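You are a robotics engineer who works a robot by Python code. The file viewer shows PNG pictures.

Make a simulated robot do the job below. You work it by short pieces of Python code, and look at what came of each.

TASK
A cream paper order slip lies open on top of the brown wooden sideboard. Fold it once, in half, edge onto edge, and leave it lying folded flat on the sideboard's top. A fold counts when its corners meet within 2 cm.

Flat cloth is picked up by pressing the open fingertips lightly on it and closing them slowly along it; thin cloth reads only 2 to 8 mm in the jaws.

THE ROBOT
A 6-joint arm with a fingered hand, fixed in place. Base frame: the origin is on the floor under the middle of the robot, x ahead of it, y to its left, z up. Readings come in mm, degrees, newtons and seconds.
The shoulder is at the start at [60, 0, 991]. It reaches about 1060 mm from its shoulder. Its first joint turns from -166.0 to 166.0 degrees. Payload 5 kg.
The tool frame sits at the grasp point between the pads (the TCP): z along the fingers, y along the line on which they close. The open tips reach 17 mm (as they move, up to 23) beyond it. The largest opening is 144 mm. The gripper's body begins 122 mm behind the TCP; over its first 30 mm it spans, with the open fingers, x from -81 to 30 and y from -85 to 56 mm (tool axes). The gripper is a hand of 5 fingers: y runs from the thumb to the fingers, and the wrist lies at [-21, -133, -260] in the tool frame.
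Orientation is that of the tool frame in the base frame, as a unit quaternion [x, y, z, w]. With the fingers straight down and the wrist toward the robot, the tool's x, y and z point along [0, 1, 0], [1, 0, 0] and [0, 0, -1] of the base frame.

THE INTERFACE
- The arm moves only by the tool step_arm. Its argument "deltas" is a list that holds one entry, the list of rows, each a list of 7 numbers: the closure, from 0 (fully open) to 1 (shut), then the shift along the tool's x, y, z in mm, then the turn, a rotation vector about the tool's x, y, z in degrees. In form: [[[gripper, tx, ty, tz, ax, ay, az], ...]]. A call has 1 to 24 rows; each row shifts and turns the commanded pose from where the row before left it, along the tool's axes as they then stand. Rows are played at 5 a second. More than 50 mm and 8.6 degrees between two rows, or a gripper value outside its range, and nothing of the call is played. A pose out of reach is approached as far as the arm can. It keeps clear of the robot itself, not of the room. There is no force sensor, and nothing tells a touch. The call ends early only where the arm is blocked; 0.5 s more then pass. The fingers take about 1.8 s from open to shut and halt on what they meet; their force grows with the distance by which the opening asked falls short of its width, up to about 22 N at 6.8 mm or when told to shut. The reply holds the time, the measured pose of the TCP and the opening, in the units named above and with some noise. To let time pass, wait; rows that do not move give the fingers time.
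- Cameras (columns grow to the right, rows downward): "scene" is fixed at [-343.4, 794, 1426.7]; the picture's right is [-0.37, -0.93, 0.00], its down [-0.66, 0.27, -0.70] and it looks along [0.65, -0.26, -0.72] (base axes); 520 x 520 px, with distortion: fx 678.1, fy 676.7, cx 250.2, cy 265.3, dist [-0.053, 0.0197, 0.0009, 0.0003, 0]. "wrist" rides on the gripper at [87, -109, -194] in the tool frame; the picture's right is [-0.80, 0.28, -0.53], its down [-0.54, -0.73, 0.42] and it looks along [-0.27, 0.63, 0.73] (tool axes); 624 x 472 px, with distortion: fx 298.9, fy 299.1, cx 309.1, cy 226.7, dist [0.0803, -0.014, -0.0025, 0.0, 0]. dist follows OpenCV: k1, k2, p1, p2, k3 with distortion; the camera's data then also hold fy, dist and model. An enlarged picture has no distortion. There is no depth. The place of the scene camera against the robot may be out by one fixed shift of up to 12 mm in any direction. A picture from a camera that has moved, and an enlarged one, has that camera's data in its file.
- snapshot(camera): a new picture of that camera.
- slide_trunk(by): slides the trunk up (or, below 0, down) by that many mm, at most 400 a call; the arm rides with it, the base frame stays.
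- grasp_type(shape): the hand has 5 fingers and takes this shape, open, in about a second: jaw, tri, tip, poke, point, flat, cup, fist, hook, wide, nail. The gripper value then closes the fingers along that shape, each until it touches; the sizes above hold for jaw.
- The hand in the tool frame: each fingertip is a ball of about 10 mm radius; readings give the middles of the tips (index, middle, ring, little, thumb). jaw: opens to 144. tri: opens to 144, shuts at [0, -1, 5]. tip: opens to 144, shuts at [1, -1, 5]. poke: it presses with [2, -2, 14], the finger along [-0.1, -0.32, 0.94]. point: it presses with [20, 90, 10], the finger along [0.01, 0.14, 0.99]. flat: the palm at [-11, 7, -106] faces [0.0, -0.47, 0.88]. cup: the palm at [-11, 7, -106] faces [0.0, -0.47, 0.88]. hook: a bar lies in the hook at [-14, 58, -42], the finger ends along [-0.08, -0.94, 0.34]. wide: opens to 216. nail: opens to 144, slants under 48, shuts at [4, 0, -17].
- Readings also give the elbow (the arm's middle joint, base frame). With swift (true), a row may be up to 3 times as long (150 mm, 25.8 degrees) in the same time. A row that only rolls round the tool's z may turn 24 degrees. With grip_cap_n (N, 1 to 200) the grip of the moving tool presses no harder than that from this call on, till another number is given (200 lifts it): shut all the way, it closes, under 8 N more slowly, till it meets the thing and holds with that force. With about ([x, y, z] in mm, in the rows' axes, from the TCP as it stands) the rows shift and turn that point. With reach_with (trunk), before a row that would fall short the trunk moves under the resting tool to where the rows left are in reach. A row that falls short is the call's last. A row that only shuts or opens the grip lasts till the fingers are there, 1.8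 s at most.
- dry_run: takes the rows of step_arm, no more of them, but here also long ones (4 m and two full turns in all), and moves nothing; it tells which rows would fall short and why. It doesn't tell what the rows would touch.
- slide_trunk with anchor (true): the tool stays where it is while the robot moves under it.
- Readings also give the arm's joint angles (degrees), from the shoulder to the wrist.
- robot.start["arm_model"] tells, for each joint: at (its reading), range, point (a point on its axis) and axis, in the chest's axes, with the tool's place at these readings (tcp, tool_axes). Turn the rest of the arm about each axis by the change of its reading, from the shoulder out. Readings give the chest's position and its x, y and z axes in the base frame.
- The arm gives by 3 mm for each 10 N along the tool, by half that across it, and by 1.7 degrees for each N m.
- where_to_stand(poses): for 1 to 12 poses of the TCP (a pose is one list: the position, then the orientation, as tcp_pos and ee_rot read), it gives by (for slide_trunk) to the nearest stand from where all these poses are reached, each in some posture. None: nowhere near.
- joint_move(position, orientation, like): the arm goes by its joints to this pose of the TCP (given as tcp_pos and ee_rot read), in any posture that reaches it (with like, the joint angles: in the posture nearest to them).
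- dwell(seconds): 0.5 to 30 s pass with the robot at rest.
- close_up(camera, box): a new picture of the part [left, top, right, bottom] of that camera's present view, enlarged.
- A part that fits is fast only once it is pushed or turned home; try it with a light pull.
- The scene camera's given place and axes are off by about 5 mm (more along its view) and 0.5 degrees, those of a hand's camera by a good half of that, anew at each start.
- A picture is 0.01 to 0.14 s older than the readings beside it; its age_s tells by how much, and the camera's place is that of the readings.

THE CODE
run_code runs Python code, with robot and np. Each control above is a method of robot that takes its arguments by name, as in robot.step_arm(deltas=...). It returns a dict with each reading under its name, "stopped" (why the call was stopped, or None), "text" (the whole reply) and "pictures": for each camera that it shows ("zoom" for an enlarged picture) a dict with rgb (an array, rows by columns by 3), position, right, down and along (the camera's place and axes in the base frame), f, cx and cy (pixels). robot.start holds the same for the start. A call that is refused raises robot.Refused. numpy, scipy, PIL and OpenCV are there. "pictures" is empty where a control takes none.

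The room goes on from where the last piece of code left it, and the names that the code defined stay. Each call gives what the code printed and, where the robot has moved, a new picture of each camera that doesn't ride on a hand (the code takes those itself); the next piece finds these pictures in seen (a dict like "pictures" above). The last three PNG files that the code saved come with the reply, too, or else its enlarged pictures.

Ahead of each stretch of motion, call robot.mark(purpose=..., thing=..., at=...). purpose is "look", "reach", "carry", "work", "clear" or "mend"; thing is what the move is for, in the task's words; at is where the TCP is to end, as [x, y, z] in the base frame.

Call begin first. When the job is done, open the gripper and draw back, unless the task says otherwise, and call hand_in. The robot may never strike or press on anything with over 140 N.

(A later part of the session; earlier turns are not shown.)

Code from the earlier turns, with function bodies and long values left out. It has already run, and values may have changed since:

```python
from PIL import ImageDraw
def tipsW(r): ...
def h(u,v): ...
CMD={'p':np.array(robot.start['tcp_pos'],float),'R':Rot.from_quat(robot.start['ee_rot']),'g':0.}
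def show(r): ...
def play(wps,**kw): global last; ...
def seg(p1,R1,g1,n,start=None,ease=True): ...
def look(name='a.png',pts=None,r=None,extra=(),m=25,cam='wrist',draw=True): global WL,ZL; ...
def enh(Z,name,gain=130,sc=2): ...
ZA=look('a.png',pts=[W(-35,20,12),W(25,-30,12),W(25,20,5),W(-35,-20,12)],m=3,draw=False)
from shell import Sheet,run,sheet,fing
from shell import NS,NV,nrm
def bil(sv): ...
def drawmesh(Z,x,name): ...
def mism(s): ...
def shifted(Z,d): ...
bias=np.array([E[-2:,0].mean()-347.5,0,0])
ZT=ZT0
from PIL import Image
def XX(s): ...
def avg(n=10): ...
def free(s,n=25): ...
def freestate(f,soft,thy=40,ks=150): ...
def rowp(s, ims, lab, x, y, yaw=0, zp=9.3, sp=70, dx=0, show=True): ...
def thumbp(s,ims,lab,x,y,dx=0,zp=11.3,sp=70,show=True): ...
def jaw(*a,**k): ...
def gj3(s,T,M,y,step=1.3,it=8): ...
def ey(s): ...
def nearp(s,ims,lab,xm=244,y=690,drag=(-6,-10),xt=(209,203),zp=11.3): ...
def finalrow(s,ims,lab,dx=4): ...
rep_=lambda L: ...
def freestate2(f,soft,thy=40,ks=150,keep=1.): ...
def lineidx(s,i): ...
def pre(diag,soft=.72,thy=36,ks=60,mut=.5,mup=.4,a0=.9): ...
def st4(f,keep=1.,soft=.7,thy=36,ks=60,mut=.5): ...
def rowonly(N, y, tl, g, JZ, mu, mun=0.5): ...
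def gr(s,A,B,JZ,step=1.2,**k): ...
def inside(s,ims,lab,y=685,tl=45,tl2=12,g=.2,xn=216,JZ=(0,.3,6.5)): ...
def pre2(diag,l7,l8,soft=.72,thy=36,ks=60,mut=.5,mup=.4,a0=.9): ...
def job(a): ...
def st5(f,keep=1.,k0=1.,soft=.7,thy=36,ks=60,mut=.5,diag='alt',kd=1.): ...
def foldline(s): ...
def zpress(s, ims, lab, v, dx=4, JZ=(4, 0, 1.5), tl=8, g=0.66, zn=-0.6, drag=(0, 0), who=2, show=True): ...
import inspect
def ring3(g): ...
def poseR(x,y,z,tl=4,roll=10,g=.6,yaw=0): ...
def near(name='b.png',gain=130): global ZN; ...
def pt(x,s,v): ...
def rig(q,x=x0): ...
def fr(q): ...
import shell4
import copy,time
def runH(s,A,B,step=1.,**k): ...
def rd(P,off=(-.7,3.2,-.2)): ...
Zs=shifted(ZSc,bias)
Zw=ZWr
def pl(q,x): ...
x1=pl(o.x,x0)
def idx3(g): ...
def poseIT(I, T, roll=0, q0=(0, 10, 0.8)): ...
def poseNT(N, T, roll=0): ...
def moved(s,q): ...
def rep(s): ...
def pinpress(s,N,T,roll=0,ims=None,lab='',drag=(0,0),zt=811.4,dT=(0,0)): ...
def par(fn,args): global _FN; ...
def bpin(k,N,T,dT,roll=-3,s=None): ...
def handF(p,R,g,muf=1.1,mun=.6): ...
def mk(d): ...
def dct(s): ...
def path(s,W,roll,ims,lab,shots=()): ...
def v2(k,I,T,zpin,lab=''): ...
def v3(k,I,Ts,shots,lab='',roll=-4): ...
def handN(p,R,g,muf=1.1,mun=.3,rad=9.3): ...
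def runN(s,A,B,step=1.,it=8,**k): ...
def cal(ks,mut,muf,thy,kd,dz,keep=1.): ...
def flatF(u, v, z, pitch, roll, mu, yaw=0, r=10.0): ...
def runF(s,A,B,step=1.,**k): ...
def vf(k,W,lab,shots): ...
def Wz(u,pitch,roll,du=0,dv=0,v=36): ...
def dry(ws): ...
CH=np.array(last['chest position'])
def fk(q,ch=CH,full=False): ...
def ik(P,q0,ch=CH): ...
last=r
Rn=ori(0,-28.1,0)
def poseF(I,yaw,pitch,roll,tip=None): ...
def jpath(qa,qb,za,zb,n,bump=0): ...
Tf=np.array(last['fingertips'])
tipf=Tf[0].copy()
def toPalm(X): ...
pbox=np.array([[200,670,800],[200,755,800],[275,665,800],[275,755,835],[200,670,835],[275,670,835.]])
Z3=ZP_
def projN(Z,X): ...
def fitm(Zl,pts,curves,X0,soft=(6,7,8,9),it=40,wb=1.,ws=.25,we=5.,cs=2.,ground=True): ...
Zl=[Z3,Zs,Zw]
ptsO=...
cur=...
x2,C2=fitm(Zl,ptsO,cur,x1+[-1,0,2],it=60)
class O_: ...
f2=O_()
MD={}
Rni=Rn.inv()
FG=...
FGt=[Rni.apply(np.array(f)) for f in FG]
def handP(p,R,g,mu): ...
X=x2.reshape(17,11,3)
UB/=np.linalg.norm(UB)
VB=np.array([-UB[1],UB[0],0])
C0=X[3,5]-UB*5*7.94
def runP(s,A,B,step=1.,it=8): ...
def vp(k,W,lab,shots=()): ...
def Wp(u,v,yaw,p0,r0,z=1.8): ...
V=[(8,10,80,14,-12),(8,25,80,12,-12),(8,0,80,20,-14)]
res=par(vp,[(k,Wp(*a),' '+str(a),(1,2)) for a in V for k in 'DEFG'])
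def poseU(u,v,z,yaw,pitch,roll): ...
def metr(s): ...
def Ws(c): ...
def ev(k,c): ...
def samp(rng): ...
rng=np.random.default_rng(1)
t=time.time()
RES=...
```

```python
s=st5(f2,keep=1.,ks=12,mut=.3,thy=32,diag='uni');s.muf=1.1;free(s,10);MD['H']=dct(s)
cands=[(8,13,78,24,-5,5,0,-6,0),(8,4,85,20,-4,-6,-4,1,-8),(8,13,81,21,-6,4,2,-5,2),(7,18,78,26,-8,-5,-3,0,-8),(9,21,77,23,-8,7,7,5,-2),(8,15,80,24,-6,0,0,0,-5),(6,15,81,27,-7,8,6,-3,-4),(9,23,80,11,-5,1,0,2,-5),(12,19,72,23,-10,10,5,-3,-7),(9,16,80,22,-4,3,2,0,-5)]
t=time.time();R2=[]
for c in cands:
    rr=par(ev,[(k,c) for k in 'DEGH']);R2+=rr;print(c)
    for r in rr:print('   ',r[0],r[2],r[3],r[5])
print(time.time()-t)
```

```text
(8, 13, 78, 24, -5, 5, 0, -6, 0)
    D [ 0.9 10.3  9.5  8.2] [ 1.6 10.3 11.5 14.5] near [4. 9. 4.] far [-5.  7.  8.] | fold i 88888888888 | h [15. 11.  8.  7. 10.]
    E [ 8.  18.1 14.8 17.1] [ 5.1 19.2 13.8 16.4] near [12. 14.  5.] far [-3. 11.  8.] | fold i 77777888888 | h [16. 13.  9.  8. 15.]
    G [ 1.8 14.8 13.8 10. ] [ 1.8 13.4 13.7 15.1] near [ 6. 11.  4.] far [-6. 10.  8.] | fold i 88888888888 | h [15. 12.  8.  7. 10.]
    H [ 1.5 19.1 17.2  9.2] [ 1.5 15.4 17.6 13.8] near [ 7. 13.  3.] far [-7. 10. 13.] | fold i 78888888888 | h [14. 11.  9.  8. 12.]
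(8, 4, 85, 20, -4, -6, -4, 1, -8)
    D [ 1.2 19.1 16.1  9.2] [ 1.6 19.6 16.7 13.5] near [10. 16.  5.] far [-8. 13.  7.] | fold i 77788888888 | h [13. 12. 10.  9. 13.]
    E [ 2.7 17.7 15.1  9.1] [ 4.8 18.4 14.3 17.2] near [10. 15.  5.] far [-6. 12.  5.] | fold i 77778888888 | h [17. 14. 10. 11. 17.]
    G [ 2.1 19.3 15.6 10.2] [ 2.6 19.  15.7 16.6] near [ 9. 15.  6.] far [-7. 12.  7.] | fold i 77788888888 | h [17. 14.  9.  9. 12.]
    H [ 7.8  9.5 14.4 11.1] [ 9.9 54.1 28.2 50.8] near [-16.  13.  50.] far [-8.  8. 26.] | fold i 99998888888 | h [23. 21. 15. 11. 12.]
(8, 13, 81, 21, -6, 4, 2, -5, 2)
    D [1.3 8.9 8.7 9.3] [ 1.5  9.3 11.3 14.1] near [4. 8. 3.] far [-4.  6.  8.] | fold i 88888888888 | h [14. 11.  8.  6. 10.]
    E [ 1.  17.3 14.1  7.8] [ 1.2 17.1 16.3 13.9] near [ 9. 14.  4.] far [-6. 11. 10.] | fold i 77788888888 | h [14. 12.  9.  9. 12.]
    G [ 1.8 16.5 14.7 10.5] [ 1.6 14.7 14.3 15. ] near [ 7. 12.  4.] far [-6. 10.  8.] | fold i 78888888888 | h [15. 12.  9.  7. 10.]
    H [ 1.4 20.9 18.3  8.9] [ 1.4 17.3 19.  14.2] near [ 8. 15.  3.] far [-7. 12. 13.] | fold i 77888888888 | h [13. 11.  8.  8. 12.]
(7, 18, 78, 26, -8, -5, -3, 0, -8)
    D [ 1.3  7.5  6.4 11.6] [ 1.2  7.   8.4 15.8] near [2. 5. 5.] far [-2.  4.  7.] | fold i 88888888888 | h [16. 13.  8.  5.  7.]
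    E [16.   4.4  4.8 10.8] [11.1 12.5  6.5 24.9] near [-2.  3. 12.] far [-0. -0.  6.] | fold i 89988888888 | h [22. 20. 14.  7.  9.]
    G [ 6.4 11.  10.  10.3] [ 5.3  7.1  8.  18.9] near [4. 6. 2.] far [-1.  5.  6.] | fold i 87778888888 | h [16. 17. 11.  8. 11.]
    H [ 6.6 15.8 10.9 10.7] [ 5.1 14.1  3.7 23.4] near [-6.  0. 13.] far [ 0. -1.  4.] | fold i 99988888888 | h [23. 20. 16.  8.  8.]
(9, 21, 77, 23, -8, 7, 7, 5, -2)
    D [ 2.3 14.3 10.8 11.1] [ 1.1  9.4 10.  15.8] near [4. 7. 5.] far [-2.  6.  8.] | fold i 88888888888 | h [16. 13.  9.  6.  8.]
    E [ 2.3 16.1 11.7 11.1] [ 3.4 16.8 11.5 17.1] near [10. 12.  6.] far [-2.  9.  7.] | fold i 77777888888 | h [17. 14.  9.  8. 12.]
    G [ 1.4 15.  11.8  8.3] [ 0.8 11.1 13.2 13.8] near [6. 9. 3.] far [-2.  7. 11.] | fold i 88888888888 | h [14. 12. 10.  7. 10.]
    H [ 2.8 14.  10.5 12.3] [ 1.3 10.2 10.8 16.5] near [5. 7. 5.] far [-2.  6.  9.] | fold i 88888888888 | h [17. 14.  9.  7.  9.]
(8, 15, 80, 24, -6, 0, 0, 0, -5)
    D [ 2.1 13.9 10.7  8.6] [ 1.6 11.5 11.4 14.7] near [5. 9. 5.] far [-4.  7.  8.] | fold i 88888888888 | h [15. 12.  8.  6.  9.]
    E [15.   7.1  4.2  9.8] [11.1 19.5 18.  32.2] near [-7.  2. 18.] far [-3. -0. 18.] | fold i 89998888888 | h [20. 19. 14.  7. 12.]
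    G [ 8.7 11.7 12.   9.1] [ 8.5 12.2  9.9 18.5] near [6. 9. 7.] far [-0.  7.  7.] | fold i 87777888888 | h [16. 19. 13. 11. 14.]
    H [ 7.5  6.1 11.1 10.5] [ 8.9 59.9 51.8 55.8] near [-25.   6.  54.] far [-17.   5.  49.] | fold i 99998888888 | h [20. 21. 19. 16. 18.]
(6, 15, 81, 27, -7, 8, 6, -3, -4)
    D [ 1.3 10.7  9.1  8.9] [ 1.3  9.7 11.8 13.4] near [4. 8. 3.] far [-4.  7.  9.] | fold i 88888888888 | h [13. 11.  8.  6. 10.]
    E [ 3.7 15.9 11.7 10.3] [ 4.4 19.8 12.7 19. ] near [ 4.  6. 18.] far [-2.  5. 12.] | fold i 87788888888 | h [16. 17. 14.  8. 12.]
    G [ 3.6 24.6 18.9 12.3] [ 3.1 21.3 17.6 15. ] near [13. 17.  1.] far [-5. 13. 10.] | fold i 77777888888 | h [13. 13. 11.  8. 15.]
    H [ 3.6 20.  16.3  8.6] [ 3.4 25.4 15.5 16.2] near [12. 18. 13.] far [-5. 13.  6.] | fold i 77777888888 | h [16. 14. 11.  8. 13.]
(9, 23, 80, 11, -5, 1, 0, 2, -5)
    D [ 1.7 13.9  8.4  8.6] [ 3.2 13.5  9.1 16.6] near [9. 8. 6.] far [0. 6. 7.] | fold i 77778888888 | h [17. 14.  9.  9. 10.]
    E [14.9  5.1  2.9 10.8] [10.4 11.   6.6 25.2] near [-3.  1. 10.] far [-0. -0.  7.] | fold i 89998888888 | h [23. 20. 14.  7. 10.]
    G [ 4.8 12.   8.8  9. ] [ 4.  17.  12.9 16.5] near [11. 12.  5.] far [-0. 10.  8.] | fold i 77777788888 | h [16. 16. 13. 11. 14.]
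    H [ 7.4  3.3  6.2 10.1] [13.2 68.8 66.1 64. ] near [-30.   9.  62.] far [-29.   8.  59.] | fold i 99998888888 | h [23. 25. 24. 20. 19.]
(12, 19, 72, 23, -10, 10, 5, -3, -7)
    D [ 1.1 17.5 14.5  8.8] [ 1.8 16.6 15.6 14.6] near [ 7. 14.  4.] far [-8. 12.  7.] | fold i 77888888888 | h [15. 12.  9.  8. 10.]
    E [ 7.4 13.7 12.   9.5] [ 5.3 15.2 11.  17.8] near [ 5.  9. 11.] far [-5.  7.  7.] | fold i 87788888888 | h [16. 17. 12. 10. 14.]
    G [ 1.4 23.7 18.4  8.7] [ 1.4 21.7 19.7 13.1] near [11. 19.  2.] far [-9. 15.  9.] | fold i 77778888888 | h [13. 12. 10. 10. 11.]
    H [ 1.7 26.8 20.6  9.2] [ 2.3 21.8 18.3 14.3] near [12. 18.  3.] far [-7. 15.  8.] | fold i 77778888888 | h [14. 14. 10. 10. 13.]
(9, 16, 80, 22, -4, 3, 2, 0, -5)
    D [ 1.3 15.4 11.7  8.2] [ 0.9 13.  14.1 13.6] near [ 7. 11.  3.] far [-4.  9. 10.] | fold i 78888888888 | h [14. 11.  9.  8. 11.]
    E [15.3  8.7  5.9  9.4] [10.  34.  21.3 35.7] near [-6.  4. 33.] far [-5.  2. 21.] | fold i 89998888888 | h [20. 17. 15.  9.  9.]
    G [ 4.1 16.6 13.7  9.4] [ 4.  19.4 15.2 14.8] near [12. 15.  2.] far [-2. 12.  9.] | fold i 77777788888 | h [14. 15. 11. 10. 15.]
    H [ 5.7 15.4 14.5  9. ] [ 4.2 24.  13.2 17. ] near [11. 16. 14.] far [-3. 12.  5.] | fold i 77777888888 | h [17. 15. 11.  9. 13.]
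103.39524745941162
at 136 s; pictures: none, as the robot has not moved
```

```python
def sc(r):
    m=r[3];return 2*min(m[0],10)+min(max(m[1],m[2]),35)+.7*min(m[3],35)
cands=[(9,21,77,23,-8,9,2,4,-2),(9,21,77,23,-8,10,-2,4,-2),(8,18,79,22,-8,8,0,0,0),(8,18,79,22,-10,10,4,0,0),(9,21,79,20,-9,7,3,5,0),(8,14,79,22,-8,7,0,-3,2),(8,25,79,20,-8,8,3,3,0),(8,21,77,23,-11,10,6,5,-2),(9,21,75,23,-8,9,7,5,-2),(9,15,78,24,-10,9,4,3,0),(7,21,79,22,-8,7,5,5,0),(9,27,77,20,-9,9,6,5,0)]
t=time.time()
for c in cands:
    rr=par(ev,[(k,c) for k in 'DEFGH']);R2+=rr;print(c,round(np.mean([sc(r) for r in rr]),1))
    for r in rr:print('   ',r[0],r[2],r[3],r[5])
print(time.time()-t)
```

```text
.2  8.   9.1 14.8] near [4. 5. 5.] far [-1.  4.  8.] | fold i 88888888888 | h [15. 12.  8.  4.  7.]
    G [ 1.3 10.6  8.8  8.1] [ 1.   8.6 11.2 13.1] near [4. 7. 3.] far [-2.  5. 10.] | fold i 88888888888 | h [13. 11.  8.  5.  9.]
    H [ 1.6 10.1  7.7 10.5] [ 1.3  7.6  9.5 14.7] near [3. 5. 5.] far [-2.  4.  8.] | fold i 88888888888 | h [15. 12.  8.  5.  8.]
(9, 21, 77, 23, -8, 10, -2, 4, -2) 25.4
    D [ 1.2  6.1  6.2 11.4] [ 1.4  6.1  7.8 16.1] near [1. 4. 5.] far [-1.  3.  7.] | fold i 88888888888 | h [16. 13.  8.  5.  7.]
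    E [ 3.1 11.6  8.4 14.3] [ 3.9 19.4 11.2 19. ] near [10. 12. 12.] far [-1.  8.  7.] | fold i 77778888888 | h [19. 15.  9.  8. 12.]
    F [ 0.8  6.1  5.  10.7] [ 1.3  7.6  7.7 16.2] near [3. 4. 6.] far [-1.  3.  7.] | fold i 88888888888 | h [16. 13.  8.  4.  7.]
    G [1.1 7.5 6.4 7.9] [ 1.1  7.   9.2 13.2] near [3. 5. 4.] far [-2.  4.  8.] | fold i 88888888888 | h [13. 11.  8.  4.  8.]
    H [ 1.4  6.9  6.8 11.6] [ 1.5  6.8  8.2 15.8] near [2. 4. 5.] far [-1.  3.  8.] | fold i 88888888888 | h [16. 13.  8.  5.  8.]
(8, 18, 79, 22, -8, 8, 0, 0, 0) 39.7
    D [ 1.2 10.5  7.8  9.1] [ 0.9 10.2 12.2 12.2] near [5. 8. 3.] far [-4.  6. 10.] | fold i 88888888888 | h [12. 10.  7.  6.  9.]
    E [9.3 8.5 5.  9.5] [ 5.5 10.3  2.7 21.5] near [-0.  2. 10.] far [0. 1. 3.] | fold i 88788888888 | h [21. 20. 14.  9.  8.]
    F [10.7  2.4  3.6  8.7] [ 8.8 29.7 28.3 30. ] near [-4.  0. 29.] far [-6.  1. 28.] | fold i 89988888888 | h [17. 15. 10.  9. 10.]
    G [ 2.2 24.  18.5  8.9] [ 2.4 20.3 16.8 14.6] near [12. 16.  1.] far [-4. 13. 10.] | fold i 77777888888 | h [13. 14. 11.  8. 14.]
    H [ 6.5 11.6 11.7  9. ] [ 6.2 12.  10.3 16.4] near [5. 9. 6.] far [-2.  8.  6.] | fold i 88788888888 | h [14. 16. 10.  7. 11.]
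(8, 18, 79, 22, -10, 10, 4, 0, 0) 46.9
    D [9.6 7.7 5.6 8.8] [ 7.3 26.9 19.7 27.3] near [-3.  2. 27.] far [-3.  2. 19.] | fold i 88988888888 | h [17. 15. 10.  9.  8.]
    E [ 5.9 11.5  7.  11.1] [ 3.3 25.8 15.4 29.5] near [-9.  1. 24.] far [-3. -1. 15.] | fold i 99998888888 | h [19. 16. 14.  9.  6.]
    F [11.1  2.1  3.1  9.5] [ 8.2  7.8 11.1 20.9] near [-2. -0.  7.] far [-1. -1. 11.] | fold i 88988888888 | h [16. 15. 12.  5.  9.]
    G [ 2.7 13.1  9.4  8.8] [ 3.3 15.3 10.9 16.1] near [10. 11.  5.] far [-1.  8.  7.] | fold i 77778888888 | h [16. 14. 10.  9. 12.]
    H [ 7.3 19.4 14.7 11.6] [ 5.7 18.9  8.9 22. ] near [-9. -1. 17.] far [ 1. -4.  8.] | fold i 99998888888 | h [22. 19. 15.  6.  7.]
(9, 21, 79, 20, -9, 7, 3, 5, 0) 41.1
    D [9.5 5.  4.5 9. ] [ 9.3 17.3  8.5 23.8] near [ 0.  4. 17.] far [1. 1. 8.] | fold i 88778888888 | h [22. 18. 10. 10. 12.]
    E [11.5  2.2  2.5 10. ] [ 7.3  8.8  6.1 19.9] near [-2. -0.  8.] far [-1. -0.  6.] | fold i 88988888888 | h [15. 15. 14.  9.  9.]
    F [11.2  1.9  2.7  9.6] [ 8.1  8.6 11.1 20.5] near [-2. -0.  8.] far [-1. -1. 11.] | fold i 88988888888 | h [16. 16. 12.  5.  8.]
    G [ 3.4 12.5  8.7  9. ] [ 3.9 14.1  9.7 16.8] near [9. 9. 6.] far [-1.  7.  7.] | fold i 77778888888 | h [17. 15. 10.  9. 12.]
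    H [ 6.8 18.  11.1 10.2] [ 4.9 14.8  4.3 22.6] near [-7. -1. 13.] far [ 1. -3.  3.] | fold i 99988888888 | h [23. 20. 16.  7.  7.]
(8, 14, 79, 22, -8, 7, 0, -3, 2) 29.0
    D [1.3 6.5 7.6 9.1] [ 1.5  7.6 10.1 12.8] near [3. 6. 3.] far [-3.  5.  8.] | fold i 88888888888 | h [13. 11.  8.  6.  9.]
    E [ 7.8 17.7 13.7 16.8] [ 5.5 19.4 13.8 15.7] near [12. 15.  5.] far [-3. 11.  7.] | fold i 77777888888 | h [16. 13.  9.  8. 16.]
    F [1.2 6.7 6.4 8.6] [ 1.5  6.4 11.2 12.2] near [3. 5. 3.] far [-2.  3. 11.] | fold i 88888888888 | h [12. 10.  8.  5. 10.]
    G [ 1.3 10.4 10.   9.1] [ 1.4  9.8 11.7 13.2] near [4. 8. 3.] far [-4.  7.  9.] | fold i 88888888888 | h [13. 10.  7.  6. 10.]
    H [ 2.1 24.3 20.  10.6] [ 1.8 20.9 20.8 15.2] near [11. 18.  2.] far [-7. 13. 14.] | fold i 77778888888 | h [12. 12. 10.  7. 13.]
(8, 25, 79, 20, -8, 8, 3, 3, 0) 44.6
    D [8.7 8.7 4.4 9.2] [ 9.5  7.   7.8 18.5] near [3. 3. 6.] far [1. 1. 8.] | fold i 87778888888 | h [17. 16. 10. 10. 12.]
    E [11.1  2.2  3.  10.3] [ 6.4 33.3 31.3 33.4] near [-5.  3. 33.] far [-8.  3. 30.] | fold i 89998888888 | h [16. 18. 15. 11.  9.]
    F [10.8  1.6  2.7  9.8] [ 8.8  6.2  7.2 17.8] near [-1. -0.  6.] far [-0. -1.  7.] | fold i 88988888888 | h [14. 15. 12.  5.  8.]
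    G [8.8 5.5 4.  8.7] [10.   6.8  7.  18.3] near [3. 3. 5.] far [1. 1. 7.] | fold i 87778888888 | h [17. 16. 10. 11. 12.]
    H [ 6.  18.3  8.9 11.2] [ 4.2 13.4  3.2 21.6] near [-10.  -2.   9.] far [-0. -3.  1.] | fold i 99998888888 | h [22. 19. 16.  7.  4.]
(8, 21, 77, 23, -11, 10, 6, 5, -2) 33.2
    D [ 1.   4.9  4.9 10.4] [ 1.5  5.8  7.6 15.9] near [1. 3. 5.] far [-1.  2.  7.] | fold i 88888888888 | h [16. 13.  8.  5.  7.]
    E [ 5.1 10.2  7.4 10.2] [ 5.1 14.1  8.9 16.3] near [9. 9. 6.] far [-0.  7.  6.] | fold i 77778888888 | h [15. 14.  9.  9. 12.]
    F [ 2.5 10.   6.8 11.2] [ 2.3  9.  10.2 17. ] near [4. 5. 6.] far [-1.  3. 10.] | fold i 77888888888 | h [17. 13.  9.  6.  9.]
    G [5.9 9.8 6.5 8.8] [ 6.1 11.6  8.  17.9] near [7. 7. 6.] far [-0.  5.  6.] | fold i 87778888888 | h [17. 16. 10. 10. 12.]
    H [ 7.  18.  11.3 10.5] [ 5.5 18.5  6.1 22.8] near [-8. -0. 17.] far [ 0. -2.  6.] | fold i 99998888888 | h [23. 19. 15.  6.  6.]
(9, 21, 75, 23, -8, 9, 7, 5, -2) 31.4
    D [ 3.  11.9  9.  14.7] [ 1.6  9.1  8.1 18.4] near [3. 5. 6.] far [-2.  4.  7.] | fold i 78888888888 | h [18. 15.  9.  6.  8.]
    E [ 2.8 15.5 11.1 12.9] [ 3.2 21.7 12.7 17.4] near [12. 14. 12.] far [-2. 10.  8.] | fold i 77777888888 | h [17. 14.  9.  8. 12.]
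    F [ 4.2 15.  11.1 16.2] [ 4.7 18.2 11.1 20.3] near [ 9. 12. 10.] far [-2.  8.  8.] | fold i 77778888888 | h [20. 15.  9.  7. 11.]
    G [ 1.7 15.8 12.7  8.1] [ 1.  11.8 12.8 13.9] near [7. 9. 3.] far [-3.  8. 10.] | fold i 78888888888 | h [14. 12.  9.  6.  9.]
    H [ 3.4 14.8 11.3 14.3] [ 1.4 10.4 10.5 17.1] near [5. 8. 6.] far [-3.  6.  8.] | fold i 78888888888 | h [17. 14. 10.  6.  9.]
(9, 15, 78, 24, -10, 9, 4, 3, 0) 25.7
    D [1.  5.6 5.4 7.2] [ 1.5  6.6  9.  13.8] near [2. 5. 4.] far [-2.  4.  8.] | fold i 88888888888 | h [14. 11.  7.  5.  8.]
    E [ 7.1 11.5  8.4 12.2] [ 8.5 12.4  8.1 15.5] near [8. 8. 4.] far [-1.  7.  5.] | fold i 77778888888 | h [14. 13. 10. 10. 14.]
    F [0.9 6.7 4.9 7.4] [ 1.4  6.5  9.9 13. ] near [3. 4. 4.] far [-1.  2. 10.] | fold i 88888888888 | h [13. 11.  7.  4.  9.]
    G [1.1 8.6 7.7 8.1] [ 1.2  9.  11.  12.5] near [4. 7. 4.] far [-3.  6.  9.] | fold i 88888888888 | h [12. 10.  7.  5.  9.]
    H [1.1 8.6 7.7 7.8] [ 1.2  8.1 12.1 11.6] near [3. 7. 4.] far [-3.  5. 11.] | fold i 88888888888 | h [11.  9.  7.  5.  9.]
(7, 21, 79, 22, -8, 7, 5, 5, 0) 37.5
    D [1.  7.2 6.  8.3] [ 1.2  7.5  9.2 13.7] near [3. 6. 4.] far [-3.  5.  7.] | fold i 88888888888 | h [14. 11.  8.  6.  8.]
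    E [11.4  3.2  4.   9.7] [ 6.3 31.3 30.  31.5] near [-4.  4. 31.] far [-7.  3. 29.] | fold i 88998888888 | h [16. 18. 15. 11. 10.]
    F [ 2.4 11.8  8.2 10.6] [ 2.2  9.8 11.1 16.6] near [5. 6. 6.] far [-1.  4. 10.] | fold i 77888888888 | h [17. 13.  9.  6. 10.]
    G [ 1.9 16.5 11.3  8.5] [ 2.3 13.1  9.9 17.7] near [7. 9. 5.] far [-2.  7.  6.] | fold i 77778888888 | h [18. 16. 10.  7. 10.]
    H [ 7.  16.4 11.2 10.2] [ 5.4 16.3  4.8 23.2] near [-7.  0. 15.] far [-0. -1.  5.] | fold i 99988888888 | h [23. 19. 16.  7.  8.]
(9, 27, 77, 20, -9, 9, 6, 5, 0) 42.8
    D [9.6 7.8 4.  9.5] [ 6.3 34.3 25.1 34.3] near [-6.  2. 34.] far [-5.  2. 24.] | fold i 89988888888 | h [18. 15. 11.  9.  8.]
    E [ 3.4 12.9  8.4  9.2] [ 4.6 13.   8.6 15.4] near [9. 8. 5.] far [1. 6. 6.] | fold i 77777888888 | h [15. 14. 10. 10. 10.]
    F [ 8.   6.7  7.  10. ] [ 6.4  8.5  5.8 18.2] near [3. 4. 7.] far [0. 3. 5.] | fold i 87778888888 | h [15. 17. 10.  8.  9.]
    G [8.6 6.  3.6 9. ] [ 9.4  8.1  6.9 18. ] near [3. 4. 6.] far [1. 2. 7.] | fold i 87778888888 | h [17. 16. 10. 10. 11.]
    H [ 6.  17.1  7.8 11. ] [ 4.4 12.9  3.5 21.1] near [-10.  -2.   8.] far [-0. -3.  1.] | fold i 99998888888 | h [21. 19. 16.  7.  6.]
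206.86048674583435
at 136 s; pictures: none, as the robot has not moved
```

```python
def dr2(s,lab):
    im=Image.new('RGB',(320,330),'white');d=ImageDraw.Draw(im);X=XX(s);sc=4.
    U=lambda p:(p-C0)@UB;V=lambda p:(p-C0)@VB
    f=lambda p:(60+2.4*U(p),100-2.4*V(p));g=lambda p:(60+sc*U(p),325-sc*p[2])
    for i in range(NS):d.line([f(p) for p in X[i]],fill=(255,0,0) if i==8 else (170,170,170))
    for j in range(NV):d.line([f(p) for p in X[:,j]],fill=(170,170,170))
    for j,col in((0,(0,0,255)),(2,(230,0,230)),(3,(0,180,180)),(5,(0,0,0))):
        d.line([g(p) for p in X[:,j]],fill=col);u=g(X[8,j]);d.ellipse([u[0]-2,u[1]-2,u[0]+2,u[1]+2],fill=(255,0,0))
    if s.F:
        for k in(0,3,6):d.line([f(s.F[k][0]),f(s.F[k+1][0]),f(s.F[k+2][0])],fill=(200,120,0),width=2)
    d.text((3,3),lab,fill=0);return im
def film(k,W,n=2):
    s=mk(MD[k]);s.F=None;s.v=0*s.x;ims=[];W=np.array(W,float)
    for i in range(1,len(W)):
        for j in range(n):
            runP(s,W[i-1]+(W[i]-W[i-1])*j/n,W[i-1]+(W[i]-W[i-1])*(j+1)/n,1.3,7);ims.append(dr2(s,'%s %d.%d %s'%(k,i,j,metr(s))))
    return dct(s),ims
res=par(film,[('F',Ws((9,21,77,23,-8,10,-2,4,-2))),('E',Ws((9,21,77,23,-8,10,-2,4,-2))),('F',Ws((8,18,79,22,-8,8,0,0,0))),('D',Ws((9,21,79,20,-9,7,3,5,0)))])
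sheet(sum([r[1] for r in res],[]),'a.png',6)
```

```text
at 136 s; pictures: a.png
```

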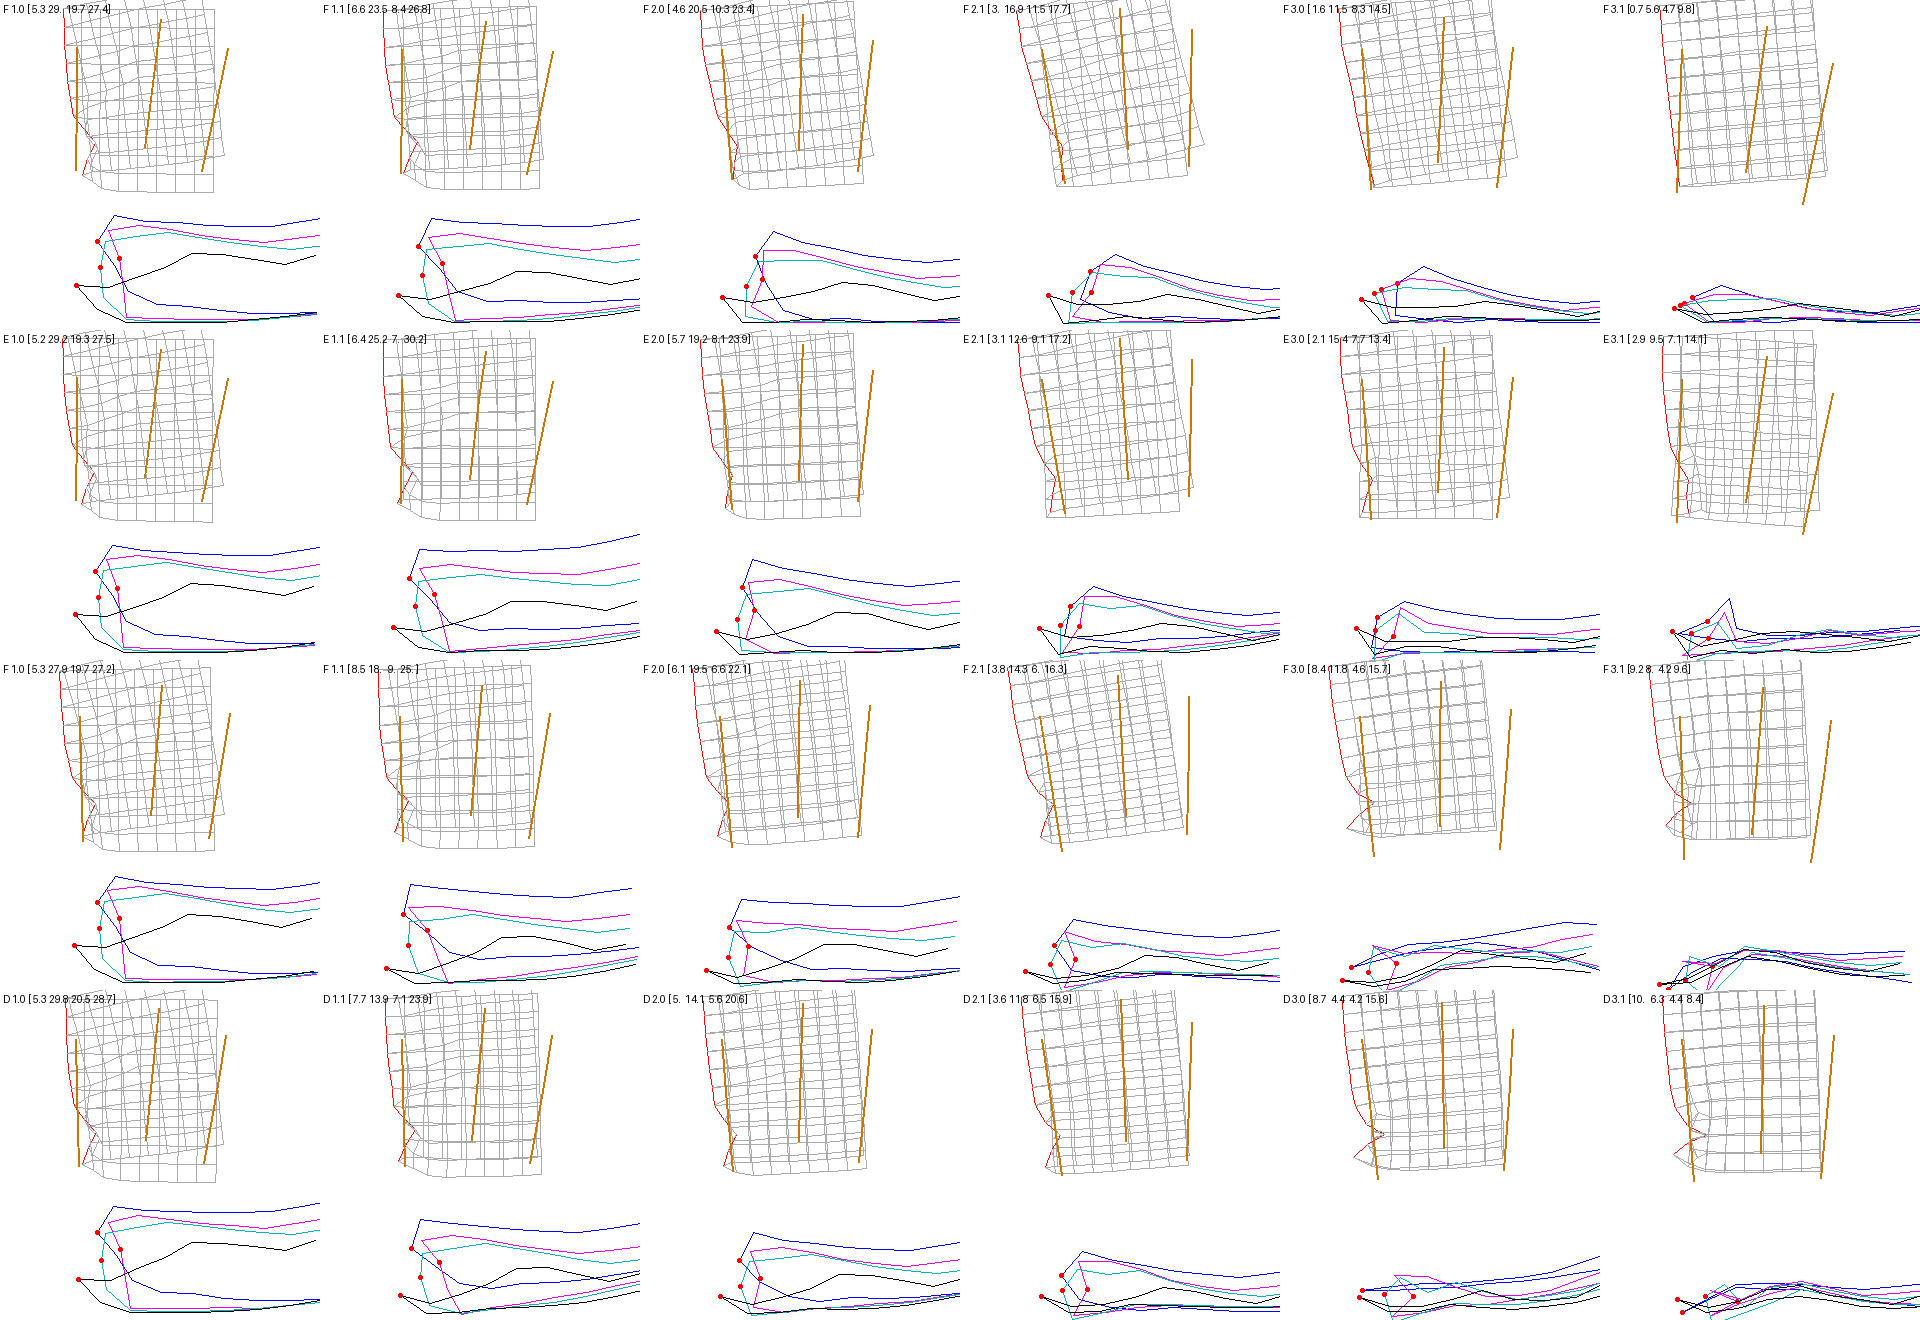

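```python
def Ws2(c,nz=(0,0,0,0,0)):
    u,v,yaw,p0,r0,d1,f1,d2,f2_,d3,du,dv=c;u+=nz[0];v+=nz[1];yaw+=nz[2];z=1.6+nz[3];dp=nz[4];z0=max(14,28-(v+38)*np.sin(np.radians(p0+6)))
    return [(u-du,v-dv,z0+6,yaw,p0+dp,r0),(u,v,z,yaw,p0+dp,r0),(u,v,z,yaw+d1,p0*f1+dp,r0*(.3+.7*f1)),(u,v,z,yaw+d2,p0*f2_+dp,r0*(.15+.85*f2_)),(u,v,z,yaw+d3,dp,-1)]
def ev2(k,c,nz):
    s=mk(MD[k]);s.F=None;s.v=0*s.x;W=Ws2(c,nz)
    for i in range(1,len(W)):runP(s,W[i-1],W[i],1.4,7)
    m1=metr(s);r1=rep(s)
    B=np.array(W[-1],float);e=np.array([0,0,1.,0,0,0]);runP(s,B,B+8*e,1.8,7);runP(s,B+8*e,B+28*e,5,7);free(s,7)
    return k,c,m1,metr(s),r1,rep(s),None
mu_=np.array([9,18,77,24,-8,13,.55,8,.25,-3,3,-1.]);sg_=np.array([1.2,4,2.5,2,1.5,3,.1,4,.08,4,2.5,2.5])
HIST=[]
def gen(n=20):
    global mu_,sg_
    out=[]
    for i in range(n):
        c=mu_+sg_*rng.standard_normal(12);c[3]=min(c[3],28);c[6]=np.clip(c[6],.4,.9);c[8]=np.clip(c[8],.05,c[6]-.1);ks=rng.choice(list('DEFGH'),2,replace=False)
        rr=[r for r in par(ev2,[(k,c,rng.standard_normal(5)*[1,1.5,1.5,.3,1]) for k in ks]) if r];HIST.extend(rr)
        out.append((np.mean([sc(r)-(8 if r[0]=='E' else 0) for r in rr]),c))
    out.sort(key=lambda a:a[0]);el=np.array([c for _,c in out[:n//3]]);mu_=.4*mu_+.6*el.mean(0);sg_=.7*sg_+.3*np.maximum(el.std(0),sg_*.6)
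    print(np.round([a for a,_ in out]).astype(int),'\n  mu',mu_.round(2).tolist())
t=time.time()
for _ in range(3):gen()
print(time.time()-t)
```

```text
[21 22 23 23 23 23 23 24 25 27 27 27 28 28 28 31 34 35 41 51] 
  mu [8.99, 19.08, 76.56, 24.82, -8.34, 13.11, 0.55, 7.69, 0.27, -4.4, 3.47, 0.01]
[18 22 22 22 24 25 25 26 27 28 31 34 35 36 36 38 38 42 47 52] 
  mu [8.73, 18.31, 76.9, 25.16, -8.34, 13.24, 0.55, 7.38, 0.28, -4.72, 2.95, -0.32]
[21 22 22 22 23 24 26 26 27 28 31 31 32 33 33 35 35 36 37 55] 
  mu [8.7, 19.15, 76.87, 25.08, -8.15, 13.73, 0.53, 7.74, 0.26, -4.16, 2.75, -0.87]
368.6242711544037
at 136 s; pictures: none, as the robot has not moved
```

```python
t=time.time()
for _ in range(3):gen()
print(time.time()-t,sg_)
```

```text
[21 22 22 24 24 24 24 27 29 29 29 31 32 33 35 37 37 38 39 41] 
  mu [9.05, 18.93, 76.76, 25.33, -8.59, 14.23, 0.55, 7.97, 0.25, -3.85, 2.75, -1.23]
[18 22 22 22 24 24 25 25 25 26 26 26 27 27 28 29 30 32 35 39] 
  mu [8.8, 18.67, 76.31, 25.88, -8.19, 13.72, 0.56, 8.7, 0.25, -4.67, 1.8, -0.72]
[21 21 22 22 22 23 23 24 24 25 25 25 26 27 31 31 33 34 34 34] 
  mu [8.72, 18.76, 76.27, 26.01, -8.01, 12.99, 0.54, 8.8, 0.25, -3.48, 2.3, -0.71]
362.60637736320496 [0.9 3.  1.6 1.6 1.2 2.3 0.1 2.1 0.1 3.2 1.9 1.6]
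at 136 s; pictures: none, as the robot has not moved
```

```python
cb=np.array([8.7,18.7,76.3,26,-8,13,.54,8.8,.25,-3.5,2.3,-.7])
for k in 'DEFGH':
    for r in par(ev2,[(k,cb,rng.standard_normal(5)*[1,1.5,1.5,.3,1]) for _ in range(2)]):print(r[0],r[2],r[3],r[5])
W=Ws2(cb);q=np.array(last['joint angles']);ws=[]
for w_ in W:
    P=poseU(*w_);ws.append(P);q,e=ik(P,q);T=P[0]+P[1].apply(Tf)
    print(np.round(w_,1),'q',q.round(),'tips z',(T[:,2]-ZT).round(1),'idx',T[0,:2],'mid',T[1,:2],'thumb',T[4,:2])
r=dry(ws)
```

```text
D [0.8 5.1 5.3 8.2] [ 1.1  5.9  8.9 13. ] near [2. 4. 4.] far [-2.  3.  8.] | fold i 88888888888 | h [13. 11.  7.  5.  8.]
D [1.3 4.4 5.9 8.3] [ 1.5  6.   9.1 14.2] near [1. 4. 4.] far [-2.  3.  8.] | fold i 88888888888 | h [14. 12.  8.  5.  8.]
E [ 5.1  5.9  6.1 18.3] [ 5.1 15.5  9.  21.1] near [ 8. 10.  9.] far [-2.  7.  5.] | fold i 77778888888 | h [21. 16.  8.  6. 10.]
E [ 4.  10.7  8.2 16.4] [ 4.6 18.8 11.2 20.2] near [ 9. 11. 12.] far [-1.  7.  8.] | fold i 77778888888 | h [20. 15.  9.  8. 12.]
F [ 5.2  7.1  5.9 19.6] [ 6.2 16.4  9.9 22.7] near [ 7. 10. 11.] far [-1.  6.  8.] | fold i 77778888888 | h [23. 16.  9.  6. 10.]
F [0.5 5.2 4.6 5.9] [ 1.1  7.1  9.4 13.7] near [3. 5. 4.] far [-1.  3.  9.] | fold i 88888888888 | h [14. 11.  8.  4.  8.]
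G [0.9 4.9 6.  8.9] [ 1.1  6.6  9.2 13.8] near [2. 5. 4.] far [-2.  4.  8.] | fold i 88888888888 | h [14. 12.  8.  4.  8.]
G [ 1.5 10.1  8.9  8.4] [ 1.3  9.5 11.1 13.7] near [4. 8. 3.] far [-4.  7.  8.] | fold i 88888888888 | h [14. 11.  8.  6.  9.]
H [ 1.5  7.1  6.2 12.7] [ 1.6  7.3  8.1 16.9] near [2. 4. 6.] far [-2.  3.  7.] | fold i 88888888888 | h [17. 13.  9.  5.  8.]
H [1.5 9.9 8.7 7.7] [ 1.4  8.7 13.2 12.9] near [4. 7. 3.] far [-3.  5. 12.] | fold i 88888888888 | h [13. 11.  8.  5. 10.]
[ 6.4 19.4 20.  76.3 26.  -8. ] q [-75.  19.   0. 116. -27.   8.  16.] tips z [31.3 29.  37.8 57.9 55.5] idx [216.1 733.1] mid [252.2 739.5] thumb [162.2 683.5]
[ 8.7 18.7  1.6 76.3 26.  -8. ] q [-75.  21.   0. 116. -38.   5.  27.] tips z [12.9 10.6 19.4 39.5 37.1] idx [218.3 732.1] mid [254.4 738.6] thumb [164.4 682.6]
[ 8.7 18.7  1.6 89.3 14.  -5.4] q [-66.  27.   0. 119. -40. -26.  31.] tips z [11.2 10.6 16.  28.1 24. ] idx [218.3 732.1] mid [252.2 746.3] thumb [176.7 668.5]
[ 8.7 18.7  1.6 85.1  6.5 -2.9] q [-67.  31.   0. 123. -15. -40.  19.] tips z [10.8 10.6 13.3 19.3 16.8] idx [218.3 732.1] mid [253.3 743.6] thumb [172.  670.8]
[ 8.7 18.7  1.6 72.8  0.  -1. ] q [-77.  35.   0. 127.  20. -54.  11.] tips z [10.6 10.9 11.3 12.1 10.6] idx [218.3 732.1] mid [254.9 735.8] thumb [159.9 681.8]
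would fall short: row 1, 2, 3 (row 1: the arm can't take that pose from this posture; short by 10.0 mm and 6.0 degrees; another posture of the arm reaches the last pose; with reach_with the robot looks for a place from which the rows are in reach)
fingertips at the last pose, as now bent (base frame): [[218.0, 735.0, 811.0], [254.0, 739.0, 811.0], [279.0, 718.0, 811.0], [299.0, 674.0, 812.0], [160.0, 684.0, 811.0]]
at 136 s; pictures: scene
```

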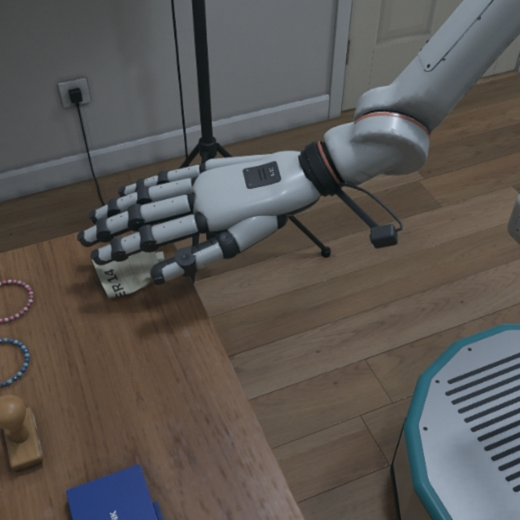

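```python
for up in(80,130,180):
    q=np.array(last['joint angles']);print('up',up);ch=CH+[0,0,up]
    for P in [(CMD['p'],CMD['R'],0)]+ws:
        q,e=ik(P,q,ch);_,_,pts=fk(q,ch,True);print('  ',q.round(),round(e,1),'wrist',pts[4].round())
```

```text
up 80
   [-74.  35.   0. 122.   9. -42.   7.] 0.0 wrist [177. 413. 977.]
   [-75.  28.   0. 116.  37.  -6. -42.] 0.0 wrist [ 178.  458. 1050.]
   [-75.  31.   0. 116.  25.  -8. -29.] 0.0 wrist [ 180.  457. 1032.]
   [-66.  38.   0. 117. -25. -34.  19.] 0.0 wrist [246. 416. 967.]
   [-67.  43.   0. 120.  -8. -49.  17.] 0.0 wrist [224. 396. 922.]
   [-77.  48.   0. 122.  22. -64.  15.] 0.0 wrist [152. 392. 882.]
up 130
   [-74.  42.   0. 120.  11. -48.   8.] 0.0 wrist [177. 413. 977.]
   [-75.  35.   0. 115.  19. -12. -21.] 0.0 wrist [ 178.  458. 1050.]
   [-75.  37.   0. 115.  16. -14. -17.] 0.0 wrist [ 180.  457. 1032.]
   [-66.  45.   0. 115. -20. -39.  16.] 0.0 wrist [246. 416. 967.]
   [-67.  51.   0. 116.  -5. -54.  16.] 0.0 wrist [224. 396. 922.]
   [-77.  56.   0. 117.  23. -69.  17.] 0.0 wrist [152. 392. 882.]
up 180
   [-74.  50.   0. 117.  13. -53.  10.] 0.0 wrist [177. 413. 977.]
   [-75.  42.   0. 113.  15. -17. -14.] 0.0 wrist [ 178.  458. 1050.]
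   [-75.  44.   0. 113.  14. -19. -12.] 0.0 wrist [ 180.  457. 1032.]
   [-66.  53.   0. 111. -16. -43.  13.] 0.0 wrist [246. 416. 967.]
   [-67.  59.   0. 112.  -3. -58.  16.] 0.0 wrist [224. 396. 922.]
   [-77.  64.   0. 112.  24. -72.  19.] 0.0 wrist [152. 392. 882.]
at 136 s; pictures: none, as the robot has not moved
```

```python
robot.mark(purpose='reach',thing='cream paper order slip',at=list(map(float,ws[0][0])))
r=robot.slide_trunk(by=160,anchor=True);last=r;show(r);print(r['joint angles'],r['chest position'],r['fingertips'])
CH=np.array(r['chest position'])
BF=np.array([-.6,2.2,.2])
def cmdU(*a):
    P=poseU(*a);return P[0]-BF,P[1],0.
WW=Ws2(cb)
A=cmdU(6.4,19.4,27,76.3,26,-8)
def segI(P1,n,start=None,ease=True):
    # the index tip moves on a straight line
    S=start if start is not None else (CMD['p'],CMD['R'],0.)
    a=S[0]+S[1].apply(tipf);b=P1[0]+P1[1].apply(tipf)
    return [(p-R.apply(tipf),R,0.) for p,R,_ in seg(b,P1[1],0.,n,start=(a,S[1],0.),ease=ease)]
w=segI(A,8);r=dry(w+[cmdU(*a) for a in WW])
```

```text
t 139.3 tcp [217.2, 631.7, 783.6] err [-0.5  0.6 -0.9] [-0.1  0.3  0.1] gap 0.4 g 0.0 stopped None
   index [16.9, 137.1, -35.4] thumb [57.8, 79.8, -66.8] | world [220.1 747.3 867. ] [165.7 692.9 871.8]
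[-74.1, 46.8, 0.0, 118.2, 12.3, -51.8, 9.8] [-0.1, 2.0, 1148.1] [[16.9, 137.1, -35.4], [-17.0, 149.6, -28.4], [-46.2, 139.0, -33.9], [-78.3, 107.7, -51.2], [57.8, 79.8, -66.8]]
every row is in reach
fingertips at the last pose, as now bent (base frame): [[219.0, 732.0, 811.0], [254.0, 736.0, 811.0], [279.0, 716.0, 811.0], [299.0, 672.0, 812.0], [160.0, 682.0, 811.0]]
at 139 s; pictures: scene
```

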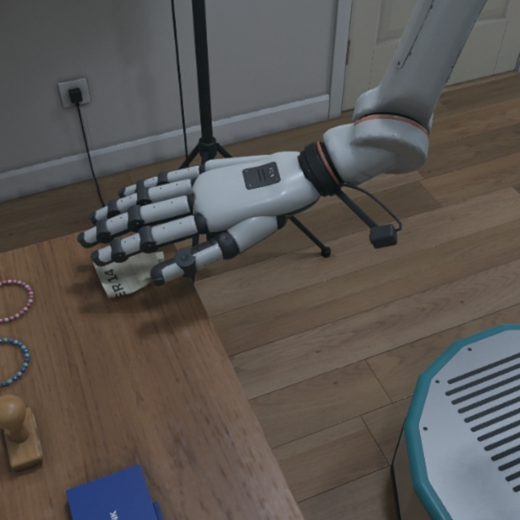

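```python
play(w);print(last['joint angles'],last['chest position']);print(tipsW(last));print(poseU(6.4,19.4,27,76.3,26,-8)[0]+A[1].apply(Tf))
def both2(gain=130,ov=False):
    global ZA,ZB
    ZA=look('a.png',cam='wrist',pts=pbox,m=4,draw=False);enh(ZA,'a.png',gain=gain)
    ZB=shifted(look('b.png',cam='scene',pts=np.array([[195,665,800],[195,765,800],[275,665,830],[275,765,830.]]),m=4,draw=False),bias);enh(ZB,'b.png',gain=gain)
both2()
drawmesh(ZA,x2,'c.png')
```

```text
t 141.4 tcp [215.3, 594.8, 801.2] err [1.2 1.5 0.5] [-0.2  0.1 -0.3] gap 0.4 g 0.0 stopped None
   index [16.9, 137.1, -35.4] thumb [57.8, 79.8, -66.8] | world [217.2 732.3 839. ] [163.7 682.4 863.1]
[-75.3, 37.6, 0.0, 115.0, 15.3, -14.4, -15.9] [-0.1, 1.9, 1148.1]
[[217.2 732.3 839. ]
 [253.4 738.9 836.6]
 [279.4 723.4 845.3]
 [303.4 686.9 865.4]
 [163.7 682.4 863.1]]
[[216.1 733.1 838.4]
 [252.2 739.5 836.1]
 [278.2 723.9 844.9]
 [302.2 686.8 865. ]
 [162.2 683.5 862.6]]
at 141 s; pictures: scene, a.png, b.png, c.png
```

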